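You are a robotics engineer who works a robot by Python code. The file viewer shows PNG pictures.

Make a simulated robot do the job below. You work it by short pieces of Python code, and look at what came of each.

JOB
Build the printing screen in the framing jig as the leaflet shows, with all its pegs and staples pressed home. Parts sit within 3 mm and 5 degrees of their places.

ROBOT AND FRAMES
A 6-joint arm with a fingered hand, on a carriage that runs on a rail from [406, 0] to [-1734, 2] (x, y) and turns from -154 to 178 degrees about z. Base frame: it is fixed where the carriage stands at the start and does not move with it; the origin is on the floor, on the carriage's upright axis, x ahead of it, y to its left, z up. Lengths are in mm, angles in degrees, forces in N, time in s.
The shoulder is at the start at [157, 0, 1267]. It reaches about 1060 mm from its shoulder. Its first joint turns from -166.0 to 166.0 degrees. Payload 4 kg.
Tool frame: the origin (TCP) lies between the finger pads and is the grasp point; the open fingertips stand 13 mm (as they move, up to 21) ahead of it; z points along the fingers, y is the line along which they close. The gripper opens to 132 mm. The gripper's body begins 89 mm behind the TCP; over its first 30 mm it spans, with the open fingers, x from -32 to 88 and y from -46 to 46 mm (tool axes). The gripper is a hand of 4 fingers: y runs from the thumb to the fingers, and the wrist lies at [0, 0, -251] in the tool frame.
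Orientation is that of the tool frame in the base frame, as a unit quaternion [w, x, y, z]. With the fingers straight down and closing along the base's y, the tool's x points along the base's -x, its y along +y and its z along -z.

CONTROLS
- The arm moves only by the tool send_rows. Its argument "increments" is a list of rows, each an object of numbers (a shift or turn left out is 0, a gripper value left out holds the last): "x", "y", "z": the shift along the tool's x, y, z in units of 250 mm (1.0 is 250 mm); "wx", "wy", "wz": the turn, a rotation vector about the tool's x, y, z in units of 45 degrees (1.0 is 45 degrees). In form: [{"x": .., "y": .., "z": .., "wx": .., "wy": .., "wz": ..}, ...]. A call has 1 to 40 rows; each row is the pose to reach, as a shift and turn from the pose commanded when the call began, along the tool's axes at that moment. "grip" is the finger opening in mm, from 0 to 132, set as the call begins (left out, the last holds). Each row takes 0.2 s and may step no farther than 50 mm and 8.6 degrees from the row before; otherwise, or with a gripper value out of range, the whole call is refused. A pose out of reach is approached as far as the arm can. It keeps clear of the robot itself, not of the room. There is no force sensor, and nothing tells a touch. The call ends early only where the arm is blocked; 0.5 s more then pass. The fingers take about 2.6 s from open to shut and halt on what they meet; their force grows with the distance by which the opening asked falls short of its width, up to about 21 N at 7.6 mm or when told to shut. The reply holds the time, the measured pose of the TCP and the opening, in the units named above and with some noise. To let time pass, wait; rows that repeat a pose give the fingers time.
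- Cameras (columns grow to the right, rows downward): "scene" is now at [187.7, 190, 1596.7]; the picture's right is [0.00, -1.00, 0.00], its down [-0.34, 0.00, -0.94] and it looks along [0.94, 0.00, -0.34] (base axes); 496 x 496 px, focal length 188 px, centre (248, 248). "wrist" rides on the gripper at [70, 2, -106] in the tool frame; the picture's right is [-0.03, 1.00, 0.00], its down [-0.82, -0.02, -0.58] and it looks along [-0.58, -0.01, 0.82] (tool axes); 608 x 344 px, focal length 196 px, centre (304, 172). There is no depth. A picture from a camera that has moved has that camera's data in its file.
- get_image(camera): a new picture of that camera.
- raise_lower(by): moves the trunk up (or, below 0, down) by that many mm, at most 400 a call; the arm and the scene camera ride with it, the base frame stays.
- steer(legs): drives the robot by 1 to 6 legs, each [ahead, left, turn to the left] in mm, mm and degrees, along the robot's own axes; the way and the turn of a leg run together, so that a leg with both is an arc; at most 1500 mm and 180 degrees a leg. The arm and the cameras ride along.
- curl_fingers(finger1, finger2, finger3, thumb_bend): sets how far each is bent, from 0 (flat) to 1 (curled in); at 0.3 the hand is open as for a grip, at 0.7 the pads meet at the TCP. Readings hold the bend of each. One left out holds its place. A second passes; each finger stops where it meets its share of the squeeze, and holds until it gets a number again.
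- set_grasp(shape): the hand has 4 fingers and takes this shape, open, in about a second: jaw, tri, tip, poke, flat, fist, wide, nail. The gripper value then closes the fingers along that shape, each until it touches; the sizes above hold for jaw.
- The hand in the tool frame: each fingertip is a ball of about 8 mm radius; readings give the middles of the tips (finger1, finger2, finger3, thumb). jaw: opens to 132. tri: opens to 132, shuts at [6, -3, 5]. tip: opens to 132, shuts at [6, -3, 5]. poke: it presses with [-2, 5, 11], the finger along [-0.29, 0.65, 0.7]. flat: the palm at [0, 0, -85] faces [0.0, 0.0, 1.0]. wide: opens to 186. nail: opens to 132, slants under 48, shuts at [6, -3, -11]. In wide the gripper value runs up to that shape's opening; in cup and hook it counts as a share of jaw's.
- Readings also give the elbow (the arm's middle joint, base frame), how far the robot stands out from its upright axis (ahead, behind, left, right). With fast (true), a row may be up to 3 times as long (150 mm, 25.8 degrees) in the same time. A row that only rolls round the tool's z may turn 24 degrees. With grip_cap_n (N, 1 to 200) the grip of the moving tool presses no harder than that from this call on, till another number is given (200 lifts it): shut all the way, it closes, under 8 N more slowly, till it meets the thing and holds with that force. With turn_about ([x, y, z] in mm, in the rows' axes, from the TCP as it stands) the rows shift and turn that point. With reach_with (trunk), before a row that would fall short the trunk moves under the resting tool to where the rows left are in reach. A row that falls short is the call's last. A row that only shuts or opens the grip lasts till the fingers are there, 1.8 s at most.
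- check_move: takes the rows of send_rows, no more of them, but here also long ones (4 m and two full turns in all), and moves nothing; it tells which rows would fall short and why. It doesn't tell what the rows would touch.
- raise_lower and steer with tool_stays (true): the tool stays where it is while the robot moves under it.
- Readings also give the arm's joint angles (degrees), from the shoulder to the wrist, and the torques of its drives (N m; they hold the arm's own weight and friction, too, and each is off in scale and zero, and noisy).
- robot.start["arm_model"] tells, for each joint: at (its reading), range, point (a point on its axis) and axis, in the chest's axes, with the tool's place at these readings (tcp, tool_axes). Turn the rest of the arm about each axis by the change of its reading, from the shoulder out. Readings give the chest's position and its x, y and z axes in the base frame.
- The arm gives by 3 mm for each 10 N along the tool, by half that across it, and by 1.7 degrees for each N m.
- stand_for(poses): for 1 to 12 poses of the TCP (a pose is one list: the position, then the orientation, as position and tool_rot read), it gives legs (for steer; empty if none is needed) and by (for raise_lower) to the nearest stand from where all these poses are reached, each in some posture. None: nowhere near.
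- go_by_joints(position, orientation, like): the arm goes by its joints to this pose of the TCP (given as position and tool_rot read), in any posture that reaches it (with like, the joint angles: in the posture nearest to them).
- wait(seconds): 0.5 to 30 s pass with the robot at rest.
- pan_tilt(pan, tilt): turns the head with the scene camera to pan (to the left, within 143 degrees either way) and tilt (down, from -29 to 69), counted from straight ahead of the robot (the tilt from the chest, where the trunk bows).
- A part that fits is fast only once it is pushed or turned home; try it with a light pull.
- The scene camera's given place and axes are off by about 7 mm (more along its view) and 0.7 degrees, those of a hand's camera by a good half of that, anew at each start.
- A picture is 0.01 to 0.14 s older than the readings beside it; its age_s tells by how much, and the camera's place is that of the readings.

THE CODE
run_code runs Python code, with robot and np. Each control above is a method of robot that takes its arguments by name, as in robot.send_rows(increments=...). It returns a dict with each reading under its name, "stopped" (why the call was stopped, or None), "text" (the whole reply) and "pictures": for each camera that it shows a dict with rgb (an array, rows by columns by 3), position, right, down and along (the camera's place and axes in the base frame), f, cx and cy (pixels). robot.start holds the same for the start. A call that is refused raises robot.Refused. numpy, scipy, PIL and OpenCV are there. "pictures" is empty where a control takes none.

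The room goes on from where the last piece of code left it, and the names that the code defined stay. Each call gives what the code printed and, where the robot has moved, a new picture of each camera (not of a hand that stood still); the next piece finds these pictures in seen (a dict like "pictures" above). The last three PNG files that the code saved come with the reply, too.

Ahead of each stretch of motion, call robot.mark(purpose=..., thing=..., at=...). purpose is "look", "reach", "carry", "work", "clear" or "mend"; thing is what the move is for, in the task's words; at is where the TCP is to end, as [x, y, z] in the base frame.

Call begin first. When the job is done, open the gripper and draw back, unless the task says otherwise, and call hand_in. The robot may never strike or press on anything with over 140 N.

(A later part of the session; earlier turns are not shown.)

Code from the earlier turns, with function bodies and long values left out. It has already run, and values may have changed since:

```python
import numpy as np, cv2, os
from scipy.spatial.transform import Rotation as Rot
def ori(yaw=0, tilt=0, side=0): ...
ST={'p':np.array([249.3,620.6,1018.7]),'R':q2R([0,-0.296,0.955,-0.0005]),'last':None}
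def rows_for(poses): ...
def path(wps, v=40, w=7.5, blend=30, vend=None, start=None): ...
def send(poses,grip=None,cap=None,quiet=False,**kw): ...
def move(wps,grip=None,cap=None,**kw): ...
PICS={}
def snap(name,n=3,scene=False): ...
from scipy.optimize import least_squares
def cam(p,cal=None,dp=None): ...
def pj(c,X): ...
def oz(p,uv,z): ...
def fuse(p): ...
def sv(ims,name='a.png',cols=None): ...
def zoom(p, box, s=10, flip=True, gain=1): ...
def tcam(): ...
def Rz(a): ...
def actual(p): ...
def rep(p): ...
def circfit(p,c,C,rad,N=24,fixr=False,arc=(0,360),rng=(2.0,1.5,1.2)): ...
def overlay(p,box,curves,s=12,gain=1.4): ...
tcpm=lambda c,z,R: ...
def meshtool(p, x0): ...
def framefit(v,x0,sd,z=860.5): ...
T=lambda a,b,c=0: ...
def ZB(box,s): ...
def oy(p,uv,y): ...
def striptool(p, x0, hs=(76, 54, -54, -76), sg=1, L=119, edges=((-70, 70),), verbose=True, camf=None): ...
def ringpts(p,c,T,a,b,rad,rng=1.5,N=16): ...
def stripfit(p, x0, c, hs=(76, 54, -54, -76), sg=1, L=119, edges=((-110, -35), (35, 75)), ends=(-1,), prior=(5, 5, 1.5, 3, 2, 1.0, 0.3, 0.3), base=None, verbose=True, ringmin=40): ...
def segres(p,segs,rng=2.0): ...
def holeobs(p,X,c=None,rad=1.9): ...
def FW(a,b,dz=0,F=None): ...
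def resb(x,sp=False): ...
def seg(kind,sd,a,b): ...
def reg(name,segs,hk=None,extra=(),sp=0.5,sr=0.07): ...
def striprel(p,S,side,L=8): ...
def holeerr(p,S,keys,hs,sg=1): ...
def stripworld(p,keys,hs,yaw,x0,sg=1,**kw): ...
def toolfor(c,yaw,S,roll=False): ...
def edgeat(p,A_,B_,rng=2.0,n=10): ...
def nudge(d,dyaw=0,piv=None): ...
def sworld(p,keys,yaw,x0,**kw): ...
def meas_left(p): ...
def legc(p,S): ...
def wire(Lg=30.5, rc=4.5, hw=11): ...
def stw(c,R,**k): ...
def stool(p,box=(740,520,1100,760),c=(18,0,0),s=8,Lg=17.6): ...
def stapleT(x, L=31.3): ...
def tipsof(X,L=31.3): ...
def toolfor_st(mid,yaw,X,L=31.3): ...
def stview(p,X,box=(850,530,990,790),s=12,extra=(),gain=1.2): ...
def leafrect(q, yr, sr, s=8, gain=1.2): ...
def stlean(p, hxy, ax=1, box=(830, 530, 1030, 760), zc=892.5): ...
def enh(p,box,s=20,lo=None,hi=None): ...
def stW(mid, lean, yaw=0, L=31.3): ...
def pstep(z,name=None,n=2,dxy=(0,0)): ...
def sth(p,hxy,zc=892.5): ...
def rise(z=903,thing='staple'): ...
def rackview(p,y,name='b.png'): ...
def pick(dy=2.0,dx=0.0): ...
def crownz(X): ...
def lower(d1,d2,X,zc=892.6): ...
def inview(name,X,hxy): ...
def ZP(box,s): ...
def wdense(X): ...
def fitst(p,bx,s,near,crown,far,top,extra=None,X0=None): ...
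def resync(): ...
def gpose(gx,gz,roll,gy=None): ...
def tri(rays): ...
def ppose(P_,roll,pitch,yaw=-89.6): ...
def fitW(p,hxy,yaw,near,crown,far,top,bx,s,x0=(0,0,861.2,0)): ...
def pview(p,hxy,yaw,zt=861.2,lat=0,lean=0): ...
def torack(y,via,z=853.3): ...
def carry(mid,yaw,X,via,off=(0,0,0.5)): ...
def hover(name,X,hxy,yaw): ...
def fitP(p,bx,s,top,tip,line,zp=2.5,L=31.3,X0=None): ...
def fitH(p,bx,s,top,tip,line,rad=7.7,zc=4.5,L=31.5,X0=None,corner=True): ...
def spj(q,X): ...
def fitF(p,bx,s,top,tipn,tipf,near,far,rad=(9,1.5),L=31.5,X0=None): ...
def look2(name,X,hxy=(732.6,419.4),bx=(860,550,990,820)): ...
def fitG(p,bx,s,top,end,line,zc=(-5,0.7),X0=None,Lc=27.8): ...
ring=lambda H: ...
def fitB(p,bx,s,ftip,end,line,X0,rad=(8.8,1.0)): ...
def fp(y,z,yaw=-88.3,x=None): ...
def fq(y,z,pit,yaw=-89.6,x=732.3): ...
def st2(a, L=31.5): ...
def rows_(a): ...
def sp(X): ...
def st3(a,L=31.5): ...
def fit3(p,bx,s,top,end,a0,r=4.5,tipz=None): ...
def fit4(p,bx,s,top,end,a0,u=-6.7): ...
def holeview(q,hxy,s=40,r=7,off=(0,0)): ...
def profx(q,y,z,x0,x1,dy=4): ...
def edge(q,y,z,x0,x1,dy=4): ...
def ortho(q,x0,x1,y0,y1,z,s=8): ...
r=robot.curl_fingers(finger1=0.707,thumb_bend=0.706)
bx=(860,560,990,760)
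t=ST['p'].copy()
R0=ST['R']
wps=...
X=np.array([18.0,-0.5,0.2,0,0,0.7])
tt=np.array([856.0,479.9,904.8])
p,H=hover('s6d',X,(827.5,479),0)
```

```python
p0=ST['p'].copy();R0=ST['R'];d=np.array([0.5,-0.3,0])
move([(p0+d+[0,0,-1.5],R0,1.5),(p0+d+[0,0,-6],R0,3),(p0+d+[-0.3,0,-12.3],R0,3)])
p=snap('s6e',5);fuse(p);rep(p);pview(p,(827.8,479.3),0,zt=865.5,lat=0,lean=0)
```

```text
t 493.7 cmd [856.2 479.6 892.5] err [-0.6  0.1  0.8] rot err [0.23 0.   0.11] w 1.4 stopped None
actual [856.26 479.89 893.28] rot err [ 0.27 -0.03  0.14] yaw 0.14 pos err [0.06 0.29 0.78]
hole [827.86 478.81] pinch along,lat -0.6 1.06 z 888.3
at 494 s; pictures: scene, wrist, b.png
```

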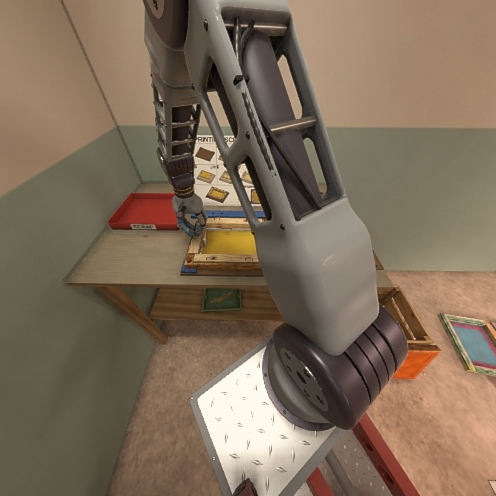

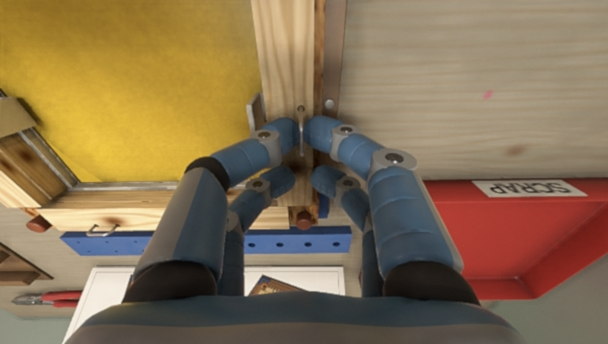

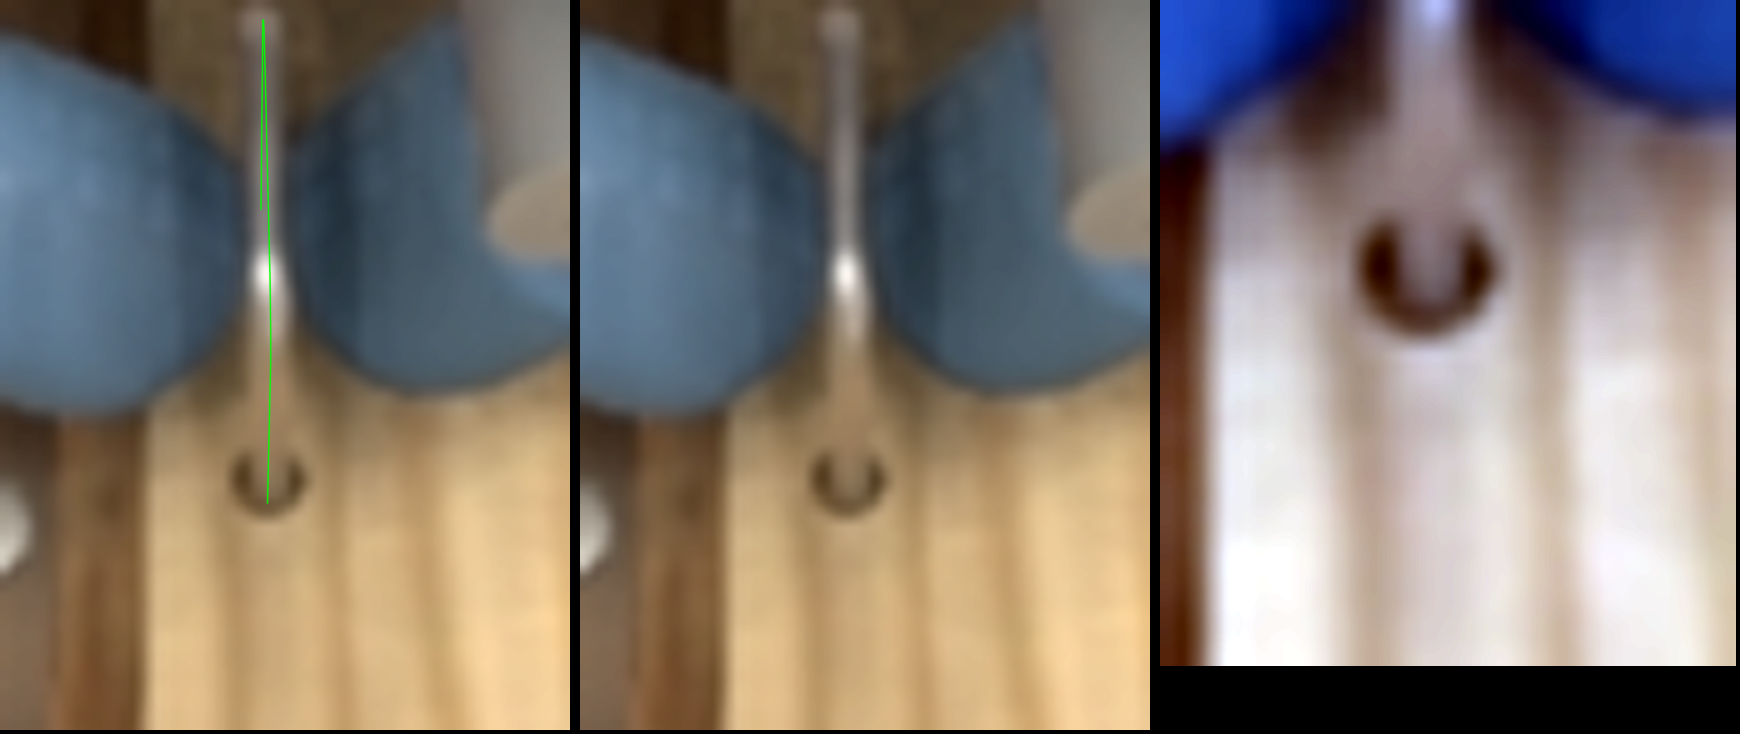

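```python
p0=ST['p'].copy();t=np.array([p0[0],p0[1]-0.6,883.3])
robot.mark(purpose='work',thing='left short strip',at=[float(t[0]-2.6),float(t[1]),884.5])
r=send([(p0+(t-p0)*k,R0) for k in (0.35,0.65,0.87,1)]);print(r['joint torques'])
pa=snap('s6f',5);fuse(pa);rep(pa)
r=send([(t+[-2.6*k,0,0],R0) for k in (0.33,0.67,1)]);print(r['joint torques'])
pb=snap('s6g',5);fuse(pb);rep(pb)
def shiftx(pa,pb,x0,x1,y0,y1,z):
    A=ortho(pa,x0,x1,y0,y1,z,5).astype(np.float32).mean(2);B=ortho(pb,x0-5,x1+5,y0-2,y1+2,z,5).astype(np.float32).mean(2)
    m=cv2.matchTemplate(B,A,cv2.TM_CCOEFF_NORMED);i,j=np.unravel_index(m.argmax(),m.shape);return round(j/5-5,2),round(2-i/5,2),round(float(m.max()),3)
print('bar',shiftx(pa,pb,785,825,489.5,493.5,861.2),'strip',shiftx(pa,pb,785,820,460,484,870.3))
print([circfit(q,cam(q),(827,479,870.3),2.3,fixr=True)[0][:2] for q in (pa,pb)])
sv([ortho(q,770,860,435,530,870.3,8) for q in (pa,pb)],'b.png',2)
```

```text
t 494.7 cmd [856.2 479.  883.3] err [0.  0.4 1.2] rot err [ 0.23 -0.11  0.  ] w 1.1 stopped None
[-1.78, -29.0, 0.46, -8.0, -0.25, -0.01, 0.17]
actual [857.09 479.48 885.29] rot err [ 0.24 -0.13  0.04] yaw 0.04 pos err [0.89 0.48 1.99]
t 495.8 cmd [853.6 479.  883.3] err [1.4 0.7 1.1] rot err [ 0.11 -0.11  0.  ] w 3.1 stopped None
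[-2.81, -28.8, 0.48, -6.44, -0.18, 0.19, 0.2]
actual [854.81 479.35 884.79] rot err [ 0.18 -0.09  0.06] yaw 0.06 pos err [1.21 0.35 1.49]
bar (np.float64(-0.6), np.float64(0.0), 0.989) strip (np.float64(-2.0), np.float64(0.0), 0.995)
[array([828.24, 478.98]), array([827.59, 479.06])]
at 496 s; pictures: scene, wrist, b.png
```

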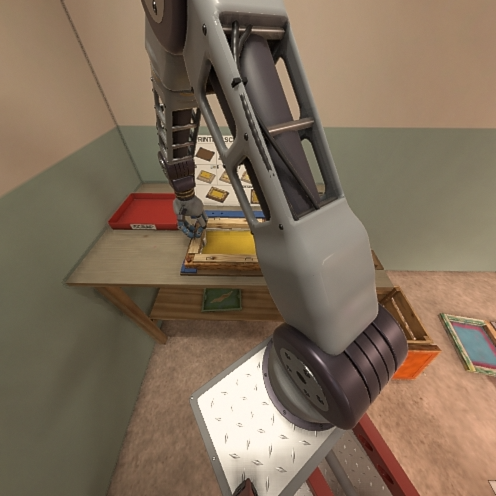

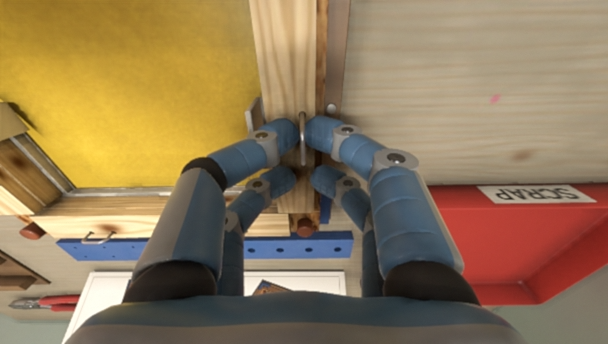

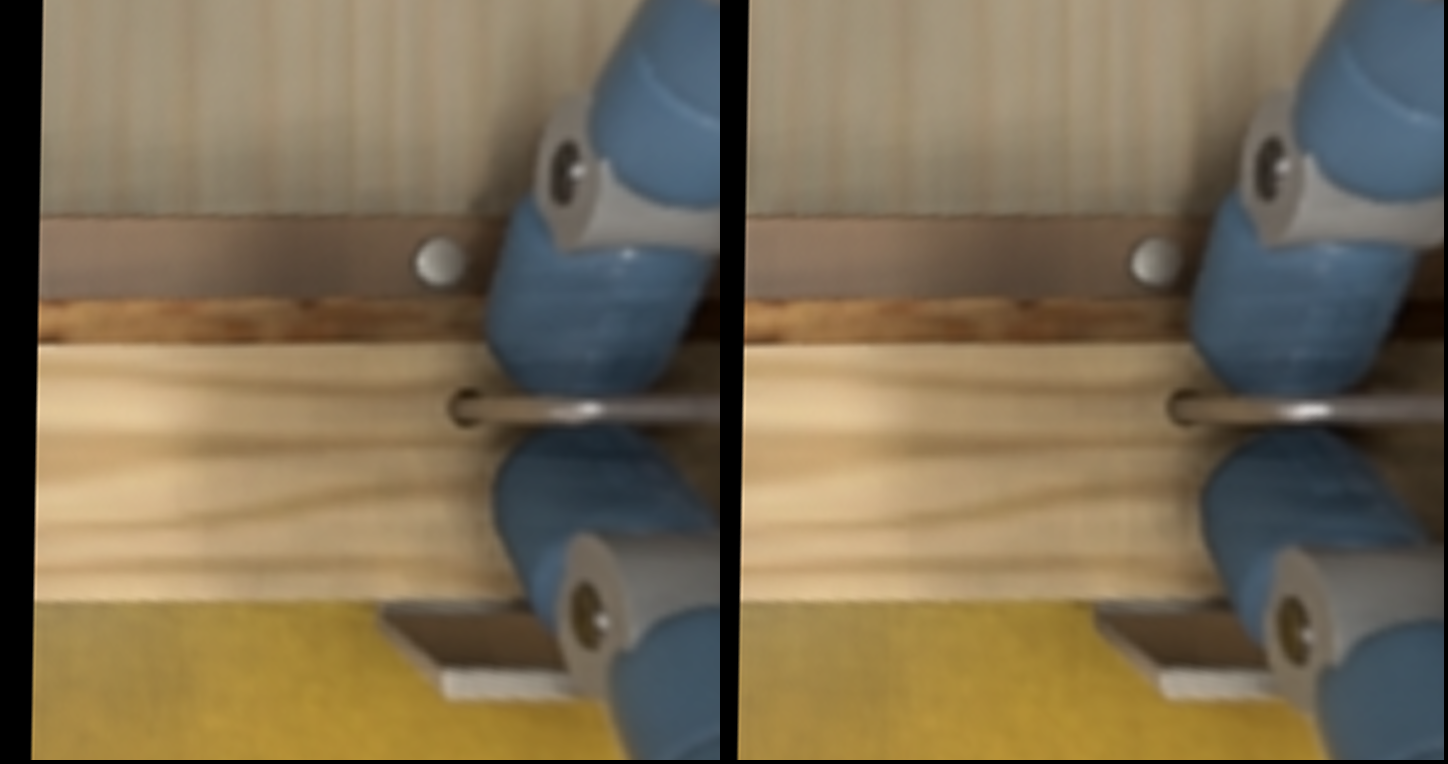

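```python
robot.mark(purpose='mend',thing='left short strip',at=[853.6,479,883.5])
t=np.array([856.2,479.0,881.0])
r=send([(t+[-1,0,2.5],R0),(t+[0,0,2.3],R0),(t+[0,0,1],R0),(t,R0)]);print(r['joint torques'],r['fingertips'])
pc=snap('s6h',5);fuse(pc);rep(pc)
r=send([(t+[-2.6*k,0,0],R0) for k in (0.33,0.67,1)]);print(r['joint torques'],r['fingertips'])
pd=snap('s6i',5);fuse(pd);rep(pd)
def rel(q):
    h=circfit(q,cam(q),(826.8,479,870.3),2.3,fixr=True)[0];return h[:2],edge(q,445,871,822,829,dy=0.7)
for q in (pa,pb,pc,pd):print(rel(q))
sv([ortho(q,800,860,435,510,870.3,8) for q in (pb,pc,pd)],'b.png',3)
```

```text
t 497.1 cmd [856.2 479.  881. ] err [-0.3  0.4  3.7] rot err [0.23 0.   0.  ] w 0.5 stopped None
[-0.12, -23.72, 0.35, -5.38, -0.32, 0.16, 0.07] [[17.9, 7.0, 5.4], [-18.4, 12.1, 5.1], [-17.8, -12.8, 4.8], [17.9, -8.4, 5.0]]
actual [856.46 479.95 885.54] rot err [ 0.32 -0.03  0.01] yaw 0.01 pos err [0.26 0.95 4.54]
t 498.2 cmd [853.6 479.  881. ] err [1.8 2.5 3.4] rot err [ 0.23 -0.11  0.  ] w 0.5 stopped None
[-2.51, -24.84, 0.71, -3.71, -0.13, 0.85, 0.02] [[17.5, 6.1, 4.7], [-18.4, 12.1, 5.1], [-17.8, -12.8, 4.8], [17.9, -8.4, 5.0]]
actual [855.56 481.05 884.93] rot err [ 0.33 -0.09  0.12] yaw 0.12 pos err [1.96 2.05 3.93]
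(array([828.26, 478.98]), np.float64(825.01))
(array([827.59, 479.06]), np.float64(824.25))
(array([827.66, 479.24]), np.float64(824.7))
(array([827.47, 480.25]), np.float64(824.66))
at 498 s; pictures: scene, wrist, b.png
```

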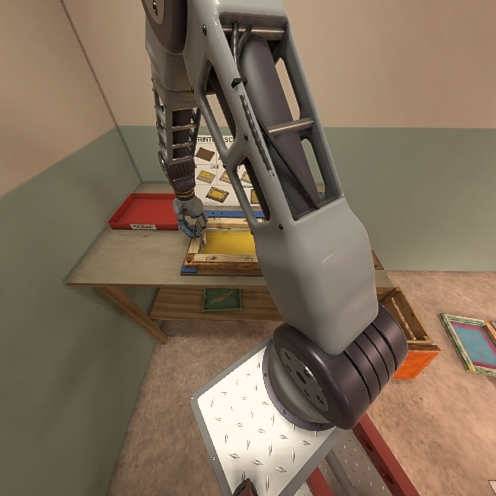

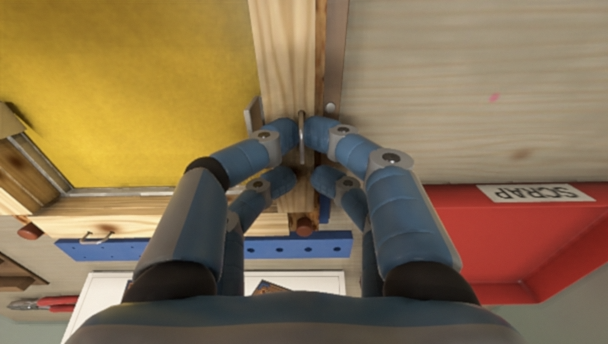

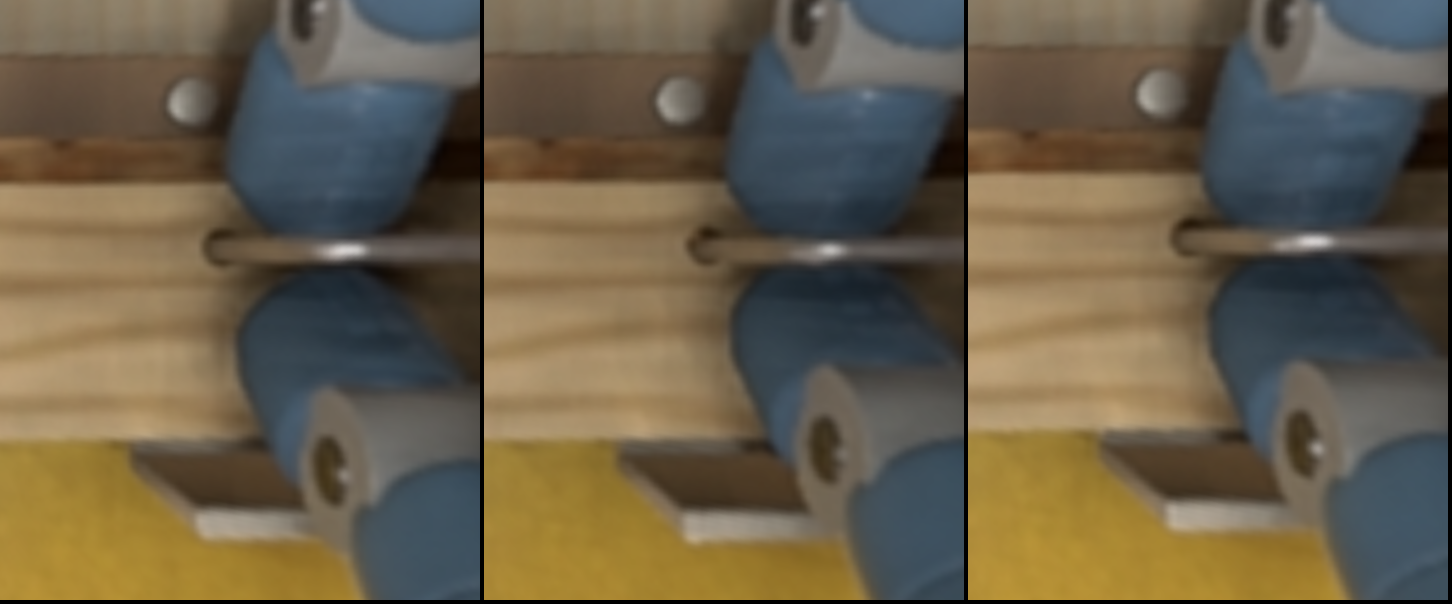

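```python
robot.mark(purpose='mend',thing='left short strip',at=[848,479,886.5])
r=send([(np.array(v,float),R0) for v in [(853.8,479,884),(853.5,479,886.3),(852,479,886.6),(850.3,479,886.6),(849,479,886.6),(848.0,479,886.6)]]);print(r['joint torques'],r['fingertips'])
pe=snap('s6j',5);fuse(pe);rep(pe)
def rel(q):
    h=circfit(q,cam(q),(826.3,479,870.3),2.3,fixr=True)[0];return h[:2],edge(q,445,871,822,829,dy=0.7)
print(rel(pe))
sv([ortho(q,800,870,435,510,870.3,8) for q in (pd,pe)],'b.png',2)
```

```text
t 499.7 cmd [848.  479.  886.6] err [-0.1 -0.1  0.5] rot err [0.23 0.   0.11] w 0.5 stopped None
[-1.84, -31.19, 0.67, -9.18, -0.24, 0.19, 0.19] [[18.0, 6.4, 5.4], [-18.4, 12.1, 5.1], [-17.8, -12.8, 4.8], [17.9, -8.4, 5.0]]
actual [848.4  478.78 887.13] rot err [ 0.28 -0.03  0.16] yaw 0.16 pos err [ 0.4  -0.22  0.53]
(array([826.37, 478.13]), np.float64(825.0))
at 500 s; pictures: scene, wrist, b.png
```

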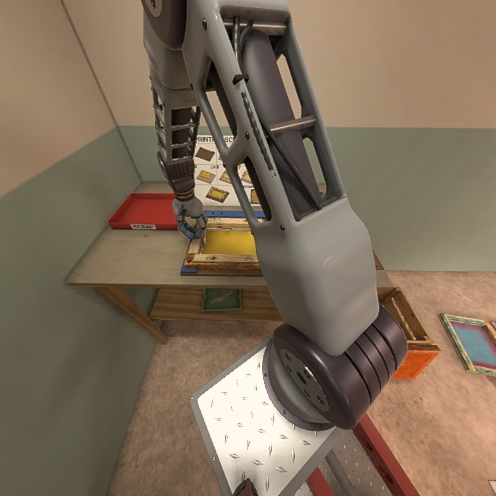

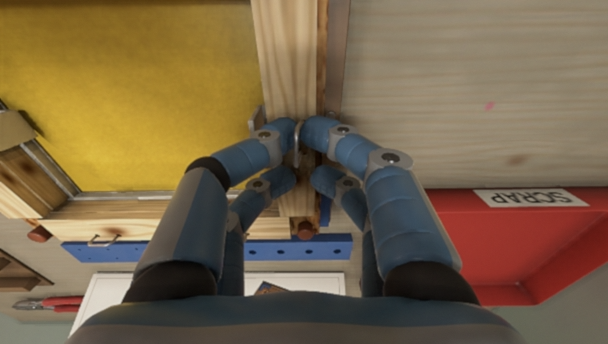

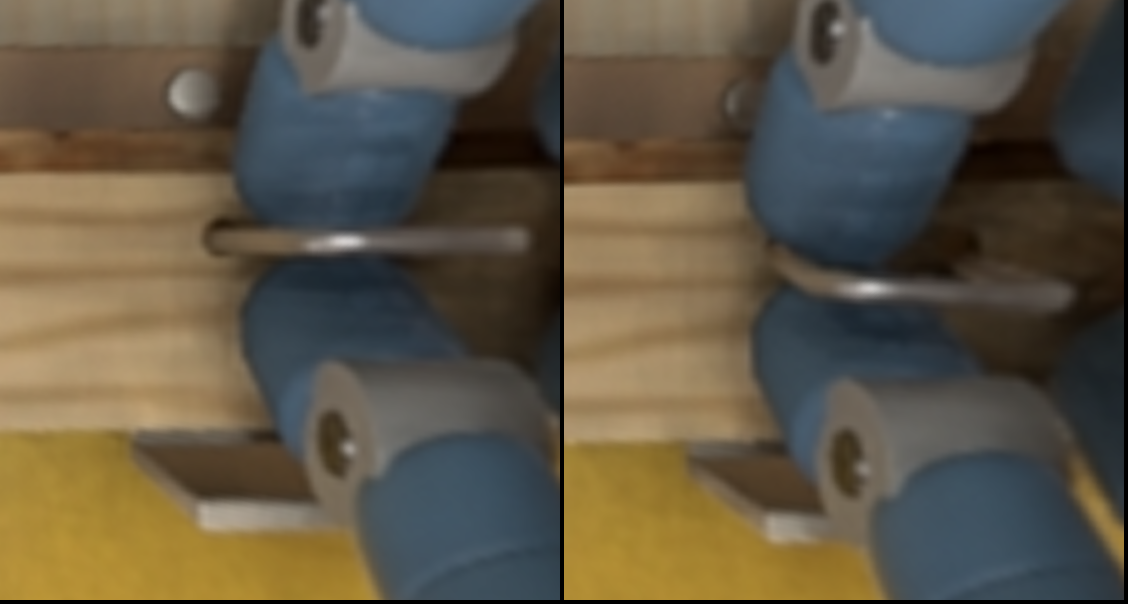

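```python
p=snap('s6k',8);fuse(p)
bx=(850,500,1010,720)
sv([zoom(p,bx,14,gain=1.6),enh(p,(885,530,975,640),24)],'b.png',2)
def tm(pa,pb,x0,x1,y0,y1,z):
    A=ortho(pa,x0,x1,y0,y1,z,5).astype(np.float32).mean(2);B=ortho(pb,x0-5,x1+5,y0-2,y1+2,z,5).astype(np.float32).mean(2)
    hp=lambda I:I/cv2.GaussianBlur(I,(0,0),12)
    m=cv2.matchTemplate(hp(B),hp(A),cv2.TM_CCOEFF_NORMED);i,j=np.unravel_index(m.argmax(),m.shape);return round(j/5-5,2),round(2-i/5,2),round(float(m.max()),3)
for q in (pd,p):print('bar',tm(pa,q,785,815,489.5,493.5,861.2),'strip',tm(pa,q,783,815,459,484,870.3))
```

```text
bar (np.float64(-0.8), np.float64(1.0), 0.911) strip (np.float64(-1.0), np.float64(1.2), 0.985)
bar (np.float64(-0.2), np.float64(-0.2), 0.892) strip (np.float64(-0.4), np.float64(0.0), 0.958)
at 500 s; pictures: b.png
```

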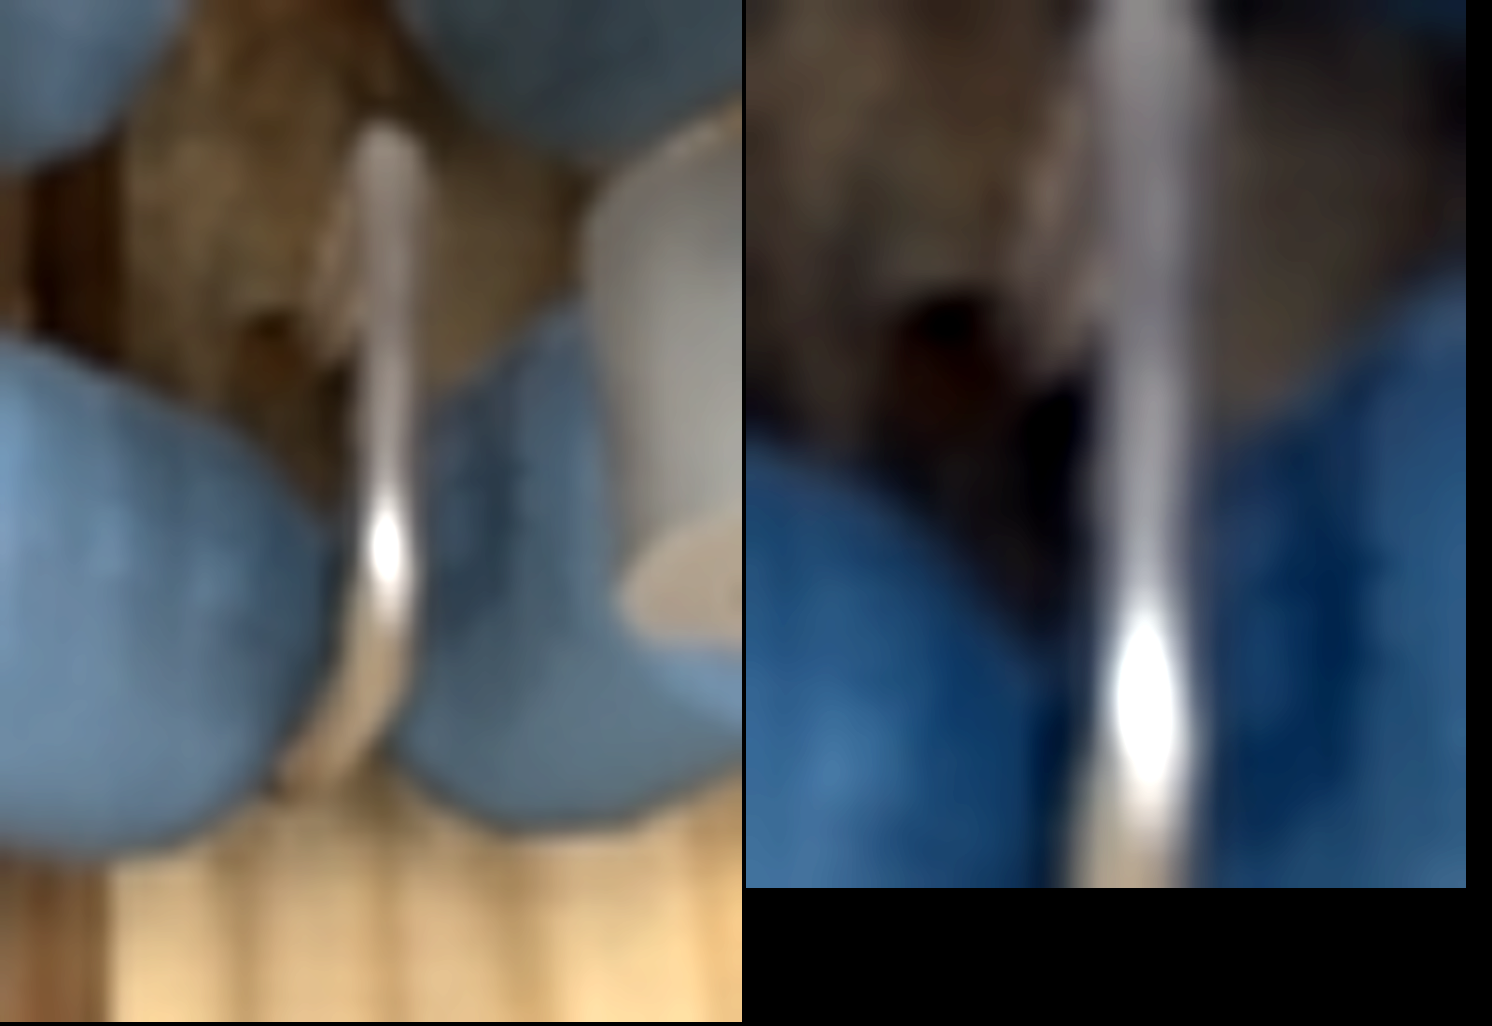

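```python
z=ZP(bx,14);c=cam(p)
Hf=oz(p,z(270,345),870.3);print('far hole',Hf.round(1));Hn=Hf-[22,0,0]
def SW(a,L=31.5):
    W_=wire(Lg=L)[:,[1,0,2]]*[1,1,-1];d=np.r_[0,np.cumsum(np.linalg.norm(np.diff(W_,axis=0),axis=1))];t=np.linspace(0,d[-1],800);W_=np.stack([np.interp(t,d,W_[:,i]) for i in range(3)],1)
    return Rot.from_euler('yxz',a[3:6],degrees=True).apply(W_)+a[:3]   # [0]= +x leg tip
def f(a):
    W_=SW(a);q=pj(c,W_);r=[]
    for pt,sl in [((388,200),slice(270,520)),((387,400),slice(270,520)),((387,550),slice(270,540)),((372,680),slice(520,800)),((335,750),slice(520,800)),((350,250),slice(0,250)),((335,330),slice(0,250))]:
        Q=q[sl];u=z(*pt);i=np.linalg.norm(Q-u,axis=1).argmin();i=min(max(i,1),len(Q)-2);tn=Q[i+1]-Q[i-1];tn/=np.linalg.norm(tn);r.append(((u-Q[i])[0]*tn[1]-(u-Q[i])[1]*tn[0])/0.4)
    k=q[:,1].argmax();r.append((q[k,1]+2.8-z(385,118)[1])/0.5)
    r.append((q[38,1]-2.0-z(335,362)[1])/1.0)
    leg=W_[600:];d=leg[-1]-leg[0];P_=leg[0]+d*(870.3-leg[0][2])/d[2];r+=list((P_-Hn)[:2]/0.6)
    r.append(min(W_[0,2]-870.3,0)/0.3);return np.array(r)
for a0 in ([834,474,899,-10,10,0],[837,474,895,0,10,0]):
    s_=least_squares(f,np.array(a0,float),diff_step=1e-4);W_=SW(s_.x);print(s_.x.round(1),s_.fun.round(1),'far',W_[0].round(1),'near',W_[-1].round(1))
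t,R=actual(p);print('finger',t+R.apply([18,-0.7,5]))
sv([overlay(p,bx,[(c,W_,(0,255,0)),(c,ring(Hn),(255,0,0)),(c,ring(Hf),(255,0,0))],14,1.6)],'b.png')
```

```text
far hole [849.9 479.7 870.3]
[831.7 474.9 899.  -12.3   5.2  -1.7] [-0.5 -0.1  0.4  0.3  1.   0.6 -1.2 -0.2  0.4 -1.8 -3.3  0. ] far [849.2 477.  870.7] near [827.7 478.  866. ]
[831.6 474.9 899.  -12.4   5.2  -1.7] [-0.5 -0.1  0.4  0.3  1.   0.6 -1.2 -0.2  0.4 -1.8 -3.3  0. ] far [849.2 477.  870.7] near [827.7 478.  866. ]
finger [830.40714584 478.05459751 882.11627244]
at 500 s; pictures: b.png
```

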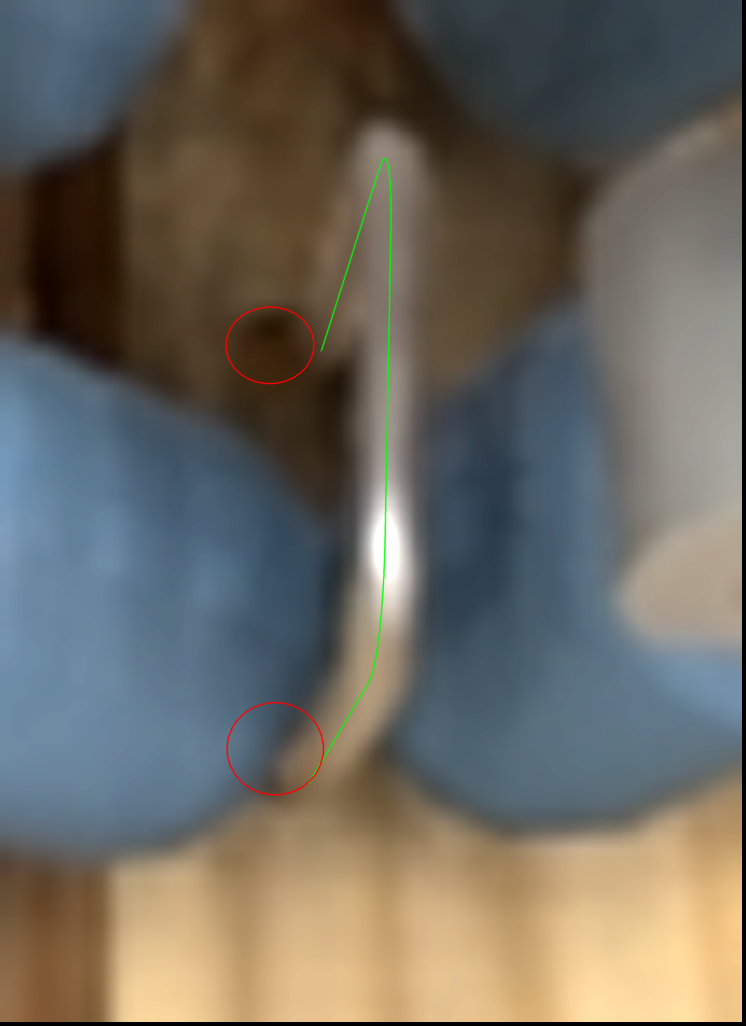

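```python
robot.mark(purpose='mend',thing='staple 6',at=[855.8,479.5,904.8])
send([(np.array(v,float),R0) for v in [(848.7,478.8,888),(849.3,478.2,891),(849.6,477.4,894),(849.7,476.9,896.5),(849.7,476.8,898.5),(850.2,477,900.2),(851.5,477.6,902),(853.3,478.5,903.7),(855,479.3,904.7),(855.8,479.6,904.9)]])
p,H=hover('s6l',X,(827.3,479),0);print(ST['last']['fingertips'])
```

```text
t 502.1 cmd [855.8 479.6 904.9] err [ 0.3 -0.2 -0.1] rot err [0.23 0.   0.11] w 0.5 stopped None
actual [856.45 479.7  904.66] rot err [ 0.24 -0.05  0.12] yaw 0.12 pos err [ 0.65  0.1  -0.24]
hole (array([827.32, 479.51,   2.32]), 22, 0.22)
tips [827.48 478.89 873.13] [849.48 478.94 873.15]
[[18.0, 6.4, 5.4], [-18.4, 12.1, 5.1], [-17.8, -12.8, 4.8], [17.9, -8.4, 5.0]]
at 502 s; pictures: scene, wrist, b.png
```

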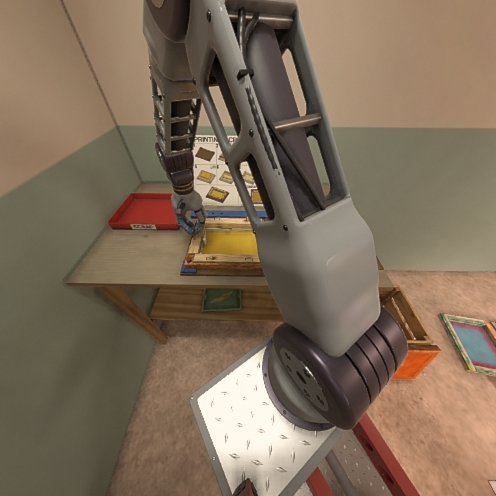

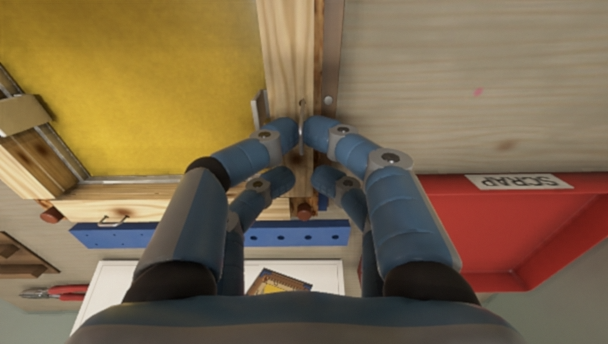

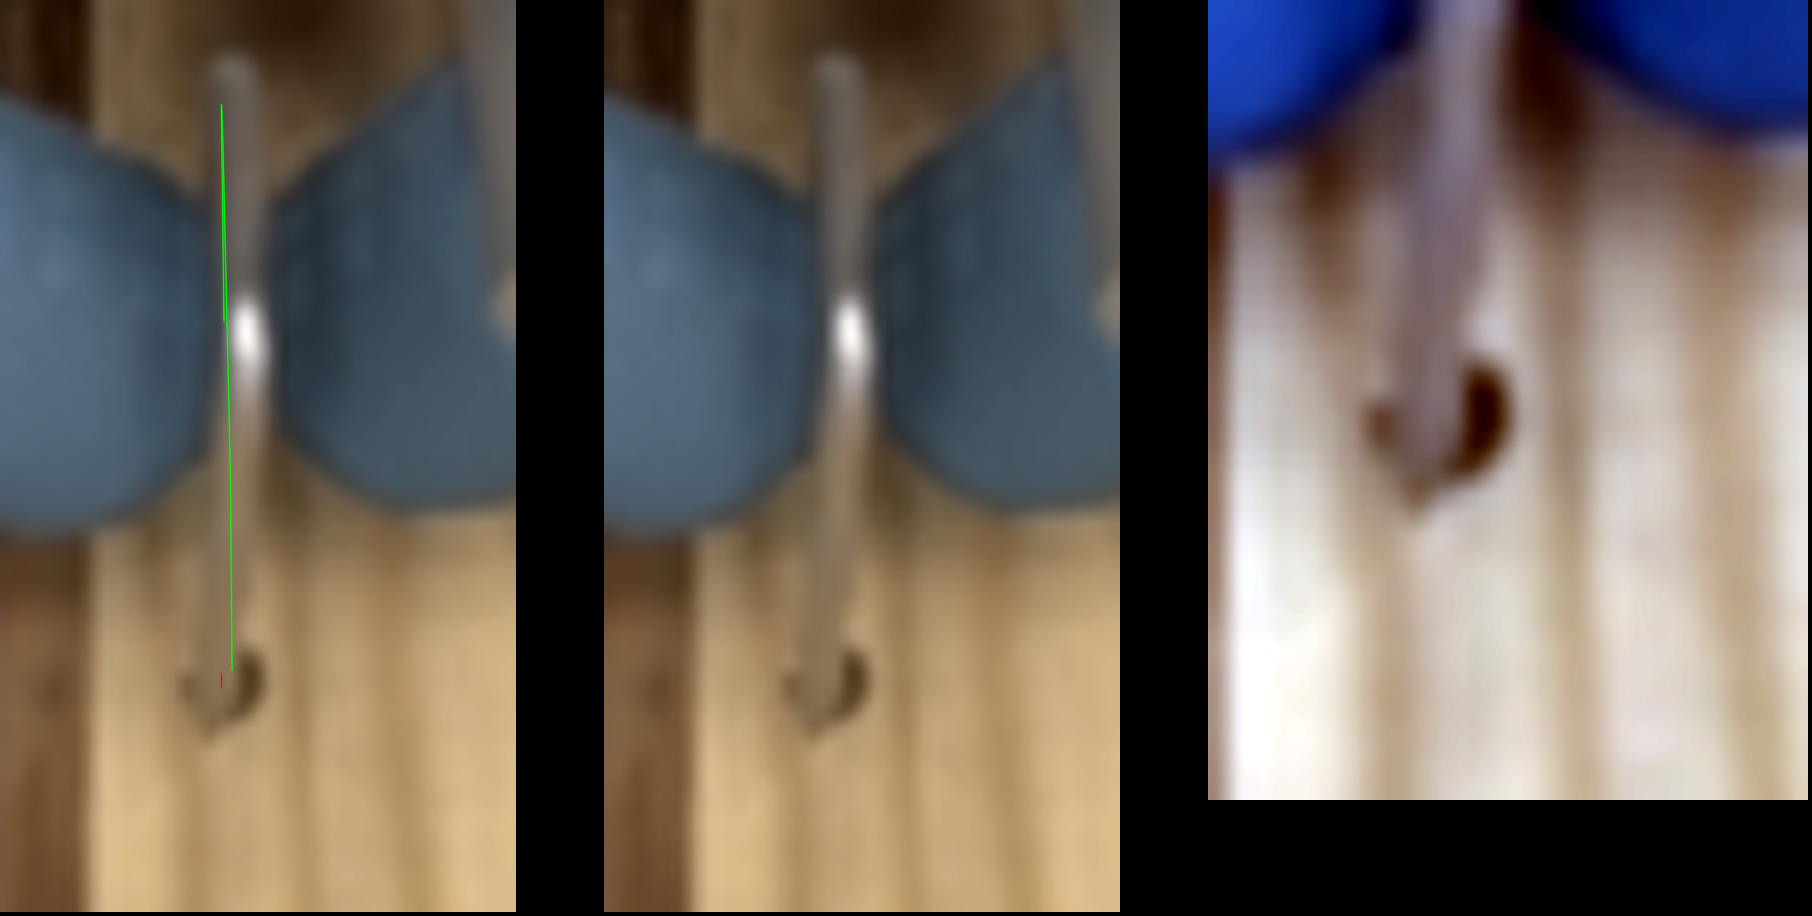

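```python
bx=(860,550,990,780);z=ZP(bx,12);t,R=actual(p)
def g(a):
    W_=st3([a[0],a[1],a[2],a[3],a[4],a[5]]);q=pj(tcam(),W_);k=q[:,1].argmax();r=list((q[k]+[0,2.5]-z(234,52))/[0.5,0.4])+list((q[0]-z(210,742))/[0.5,0.7])
    for pt in [(246,335),(236,480),(222,620)]:
        u=z(*pt);Q=q[:k];i=np.argmin(abs(Q[:,1]-u[1]));r.append((u[0]-Q[i,0])/0.3)
    r.append((a[2]-5.2)/0.6);return np.array(r)
s_=least_squares(g,[10,2,5,-1,0,0],diff_step=1e-2,x_scale=[5,1,1,1,2,2]);a=s_.x;W_=t+R.apply(st3(a));print(a.round(1),s_.fun.round(1),'near',W_[0].round(1),'far',W_[-1].round(1),'crown',W_[300].round(1))
sv([overlay(p,bx,[(tcam(),st3(a),(0,255,0))],12,1.3)],'b.png')
```

```text
[21.5  3.9  5.2 -1.2  1.  -3.6] [ 0.  -0.1 -0.1  0.   0.1 -0.2 -0.  -0. ] near [822.2 480.2 877.8] far [842.7 480.4 869.8] crown [844.  478.2 903. ]
at 502 s; pictures: b.png
```

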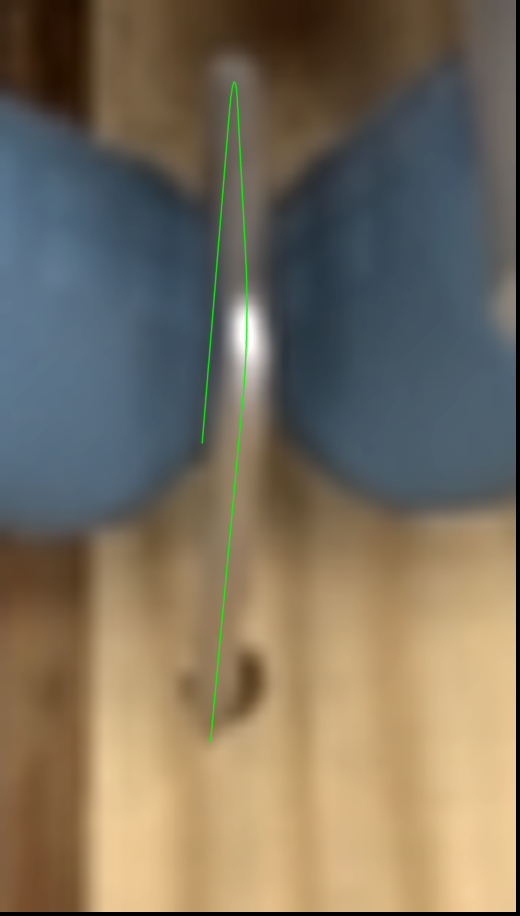

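```python
send([(np.array(v,float),R0) for v in [(855.9,479.5,906.2),(857.5,479.3,906.8),(860,479,906.8),(861.8,478.8,906.6),(862.4,478.7,906.3)]])
p=snap('s6m',6);fuse(p);rep(p)
print(circfit(p,cam(p),(827.3,479,870.3),2.3,fixr=True))
sv([overlay(p,bx,[(tcam(),st3(a),(0,255,0))],12,1.3),zoom(p,bx,12,gain=1.3),enh(p,(880,660,970,780),20)],'b.png',3)
t,R=actual(p);W_=t+R.apply(st3(a));print('near',W_[0].round(1),'far',W_[-1].round(1))
```

```text
t 503.3 cmd [862.4 478.7 906.3] err [-1.2  0.5  1.4] rot err [0.23 0.   0.11] w 0.5 stopped None
actual [861.7  479.32 906.9 ] rot err [ 0.22 -0.    0.12] yaw 0.12 pos err [-0.7   0.62  0.6 ]
(array([826.95, 479.29,   2.27]), 24, 0.12)
near [827.5 479.8 880.1] far [847.9 480.  872. ]
at 504 s; pictures: scene, wrist, b.png
```

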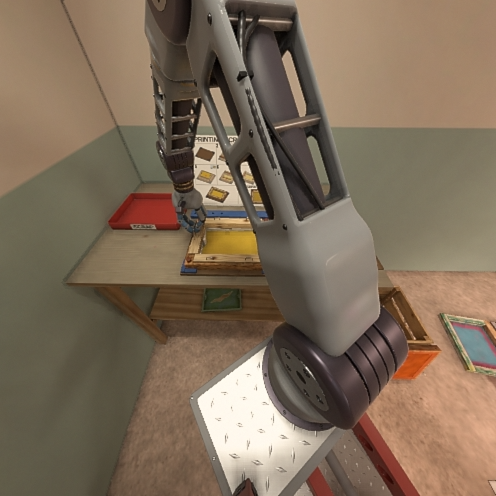

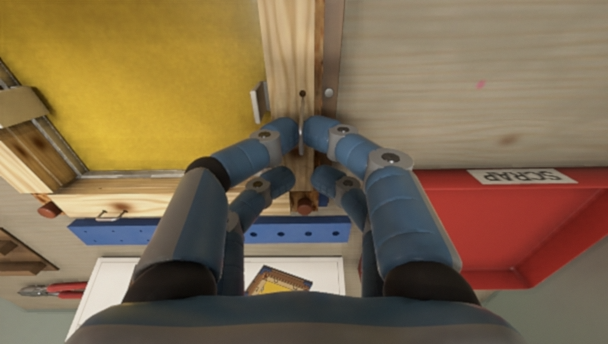

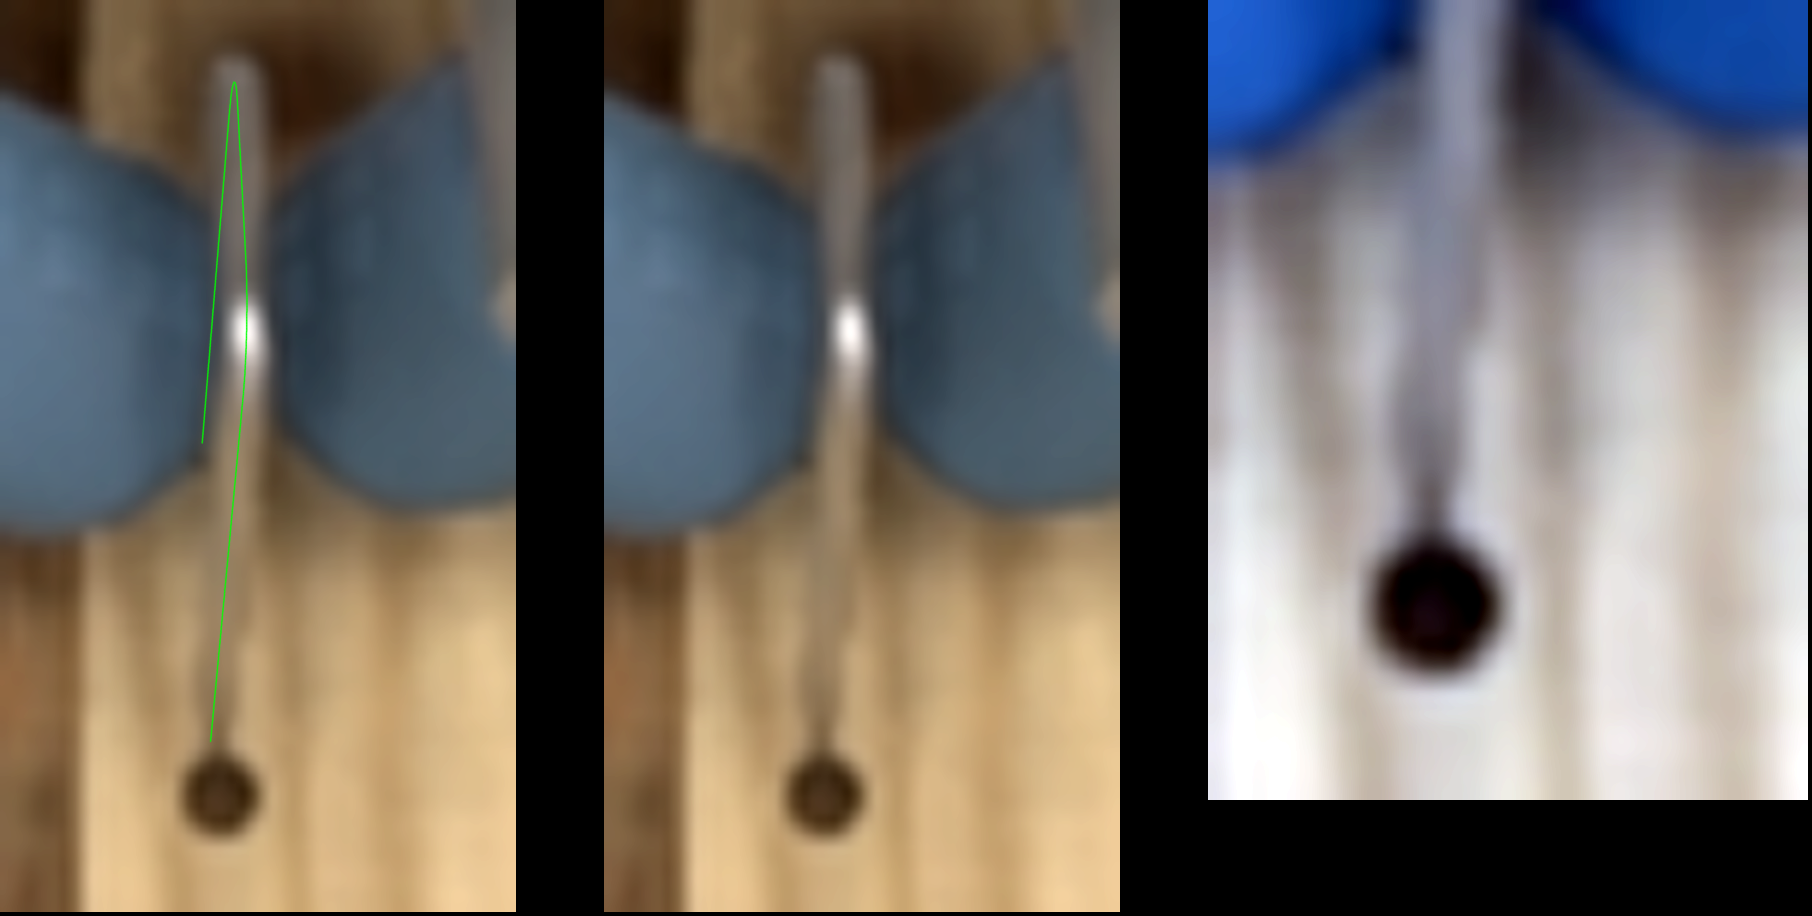

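```python
robot.mark(purpose='mend',thing='staple 6',at=[855.6,480,893.3])
send([(np.array(v,float),R0) for v in [(863.2,478.5,905.5),(863.3,478.4,903.8),(863.2,478.4,902),(862,478.5,900.3),(860.3,478.6,899.2),(858.5,478.8,898.1),(856.7,479.3,896.8),(855.7,479.9,895.2),(855.6,480.1,893.3)]])
p=snap('s6n',5);fuse(p);rep(p);pview(p,(827.3,479.3),0,zt=865.5,lat=0,lean=0)
```

```text
t 505.7 cmd [855.6 480.1 893.3] err [ 0.6  0.6 -0.4] rot err [0.23 0.   0.11] w 0.5 stopped None
actual [856.22 480.61 893.11] rot err [ 0.24 -0.01  0.21] yaw 0.21 pos err [ 0.62  0.51 -0.19]
hole [827.59 479.66] pinch along,lat -0.36 0.9 z 888.1
at 506 s; pictures: scene, wrist, b.png
```

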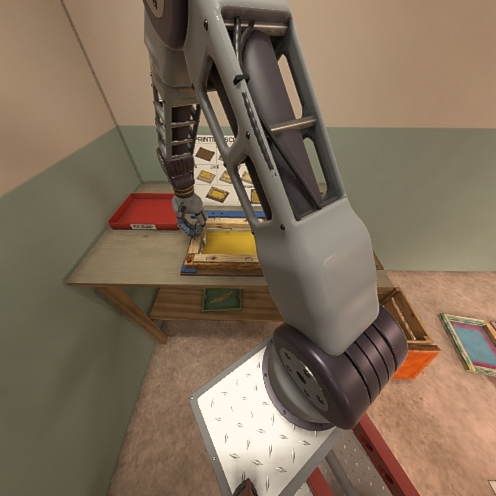

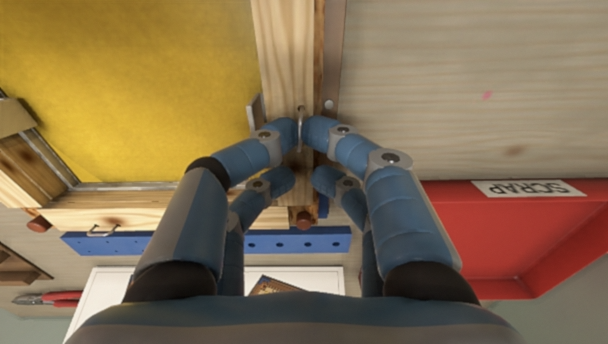

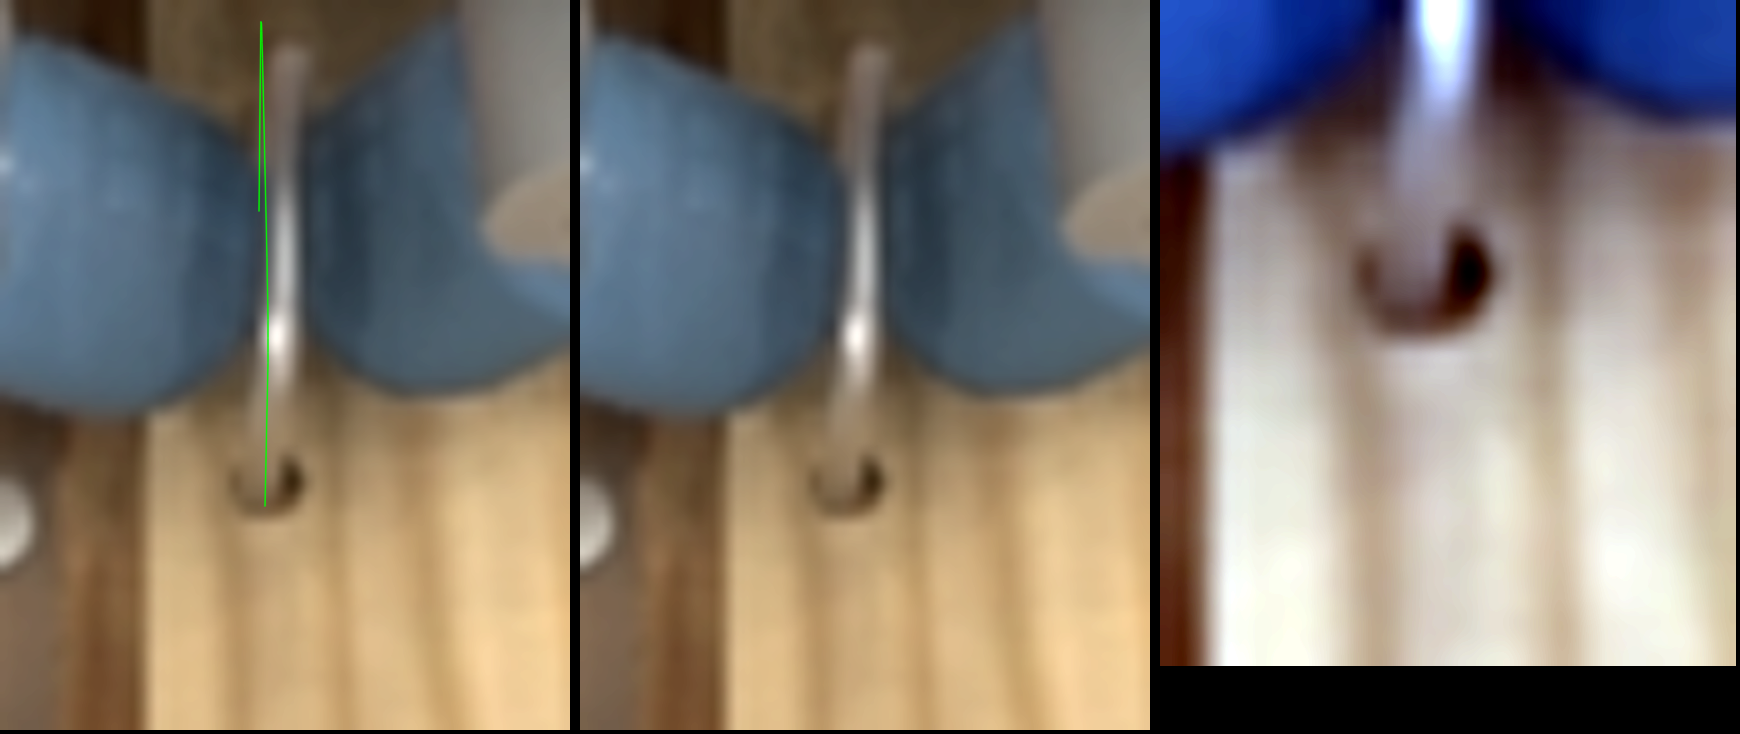

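```python
def fy(x,y,z,yaw):
    R_=ori(yaw);return np.array([x-18,y,z])-R_.apply([18,0,0]),R_
send([fy(*v) for v in [(855.5,480.2,894.3,0.7),(855.2,480.5,895,2),(854.9,480.7,894.8,3),(854.8,480.7,893.3,3),(854.8,480.7,891.8,3)]])
p=snap('s6o',5);fuse(p);rep(p);pview(p,(827.3,479.3),0,zt=861.2,lat=0,lean=0)
```

```text
t 507.0 cmd [854.8 481.6 891.8] err [-0.5  0.8 -0.4] rot err [0.23 0.12 0.09] w 0.5 stopped None
actual [854.72 482.31 892.  ] rot err [0.27 0.02 0.13] yaw 3.13 pos err [-0.06  0.66  0.2 ]
hole [827.2  480.06] pinch along,lat -1.46 1.29 z 887.0
at 507 s; pictures: scene, wrist, b.png
```

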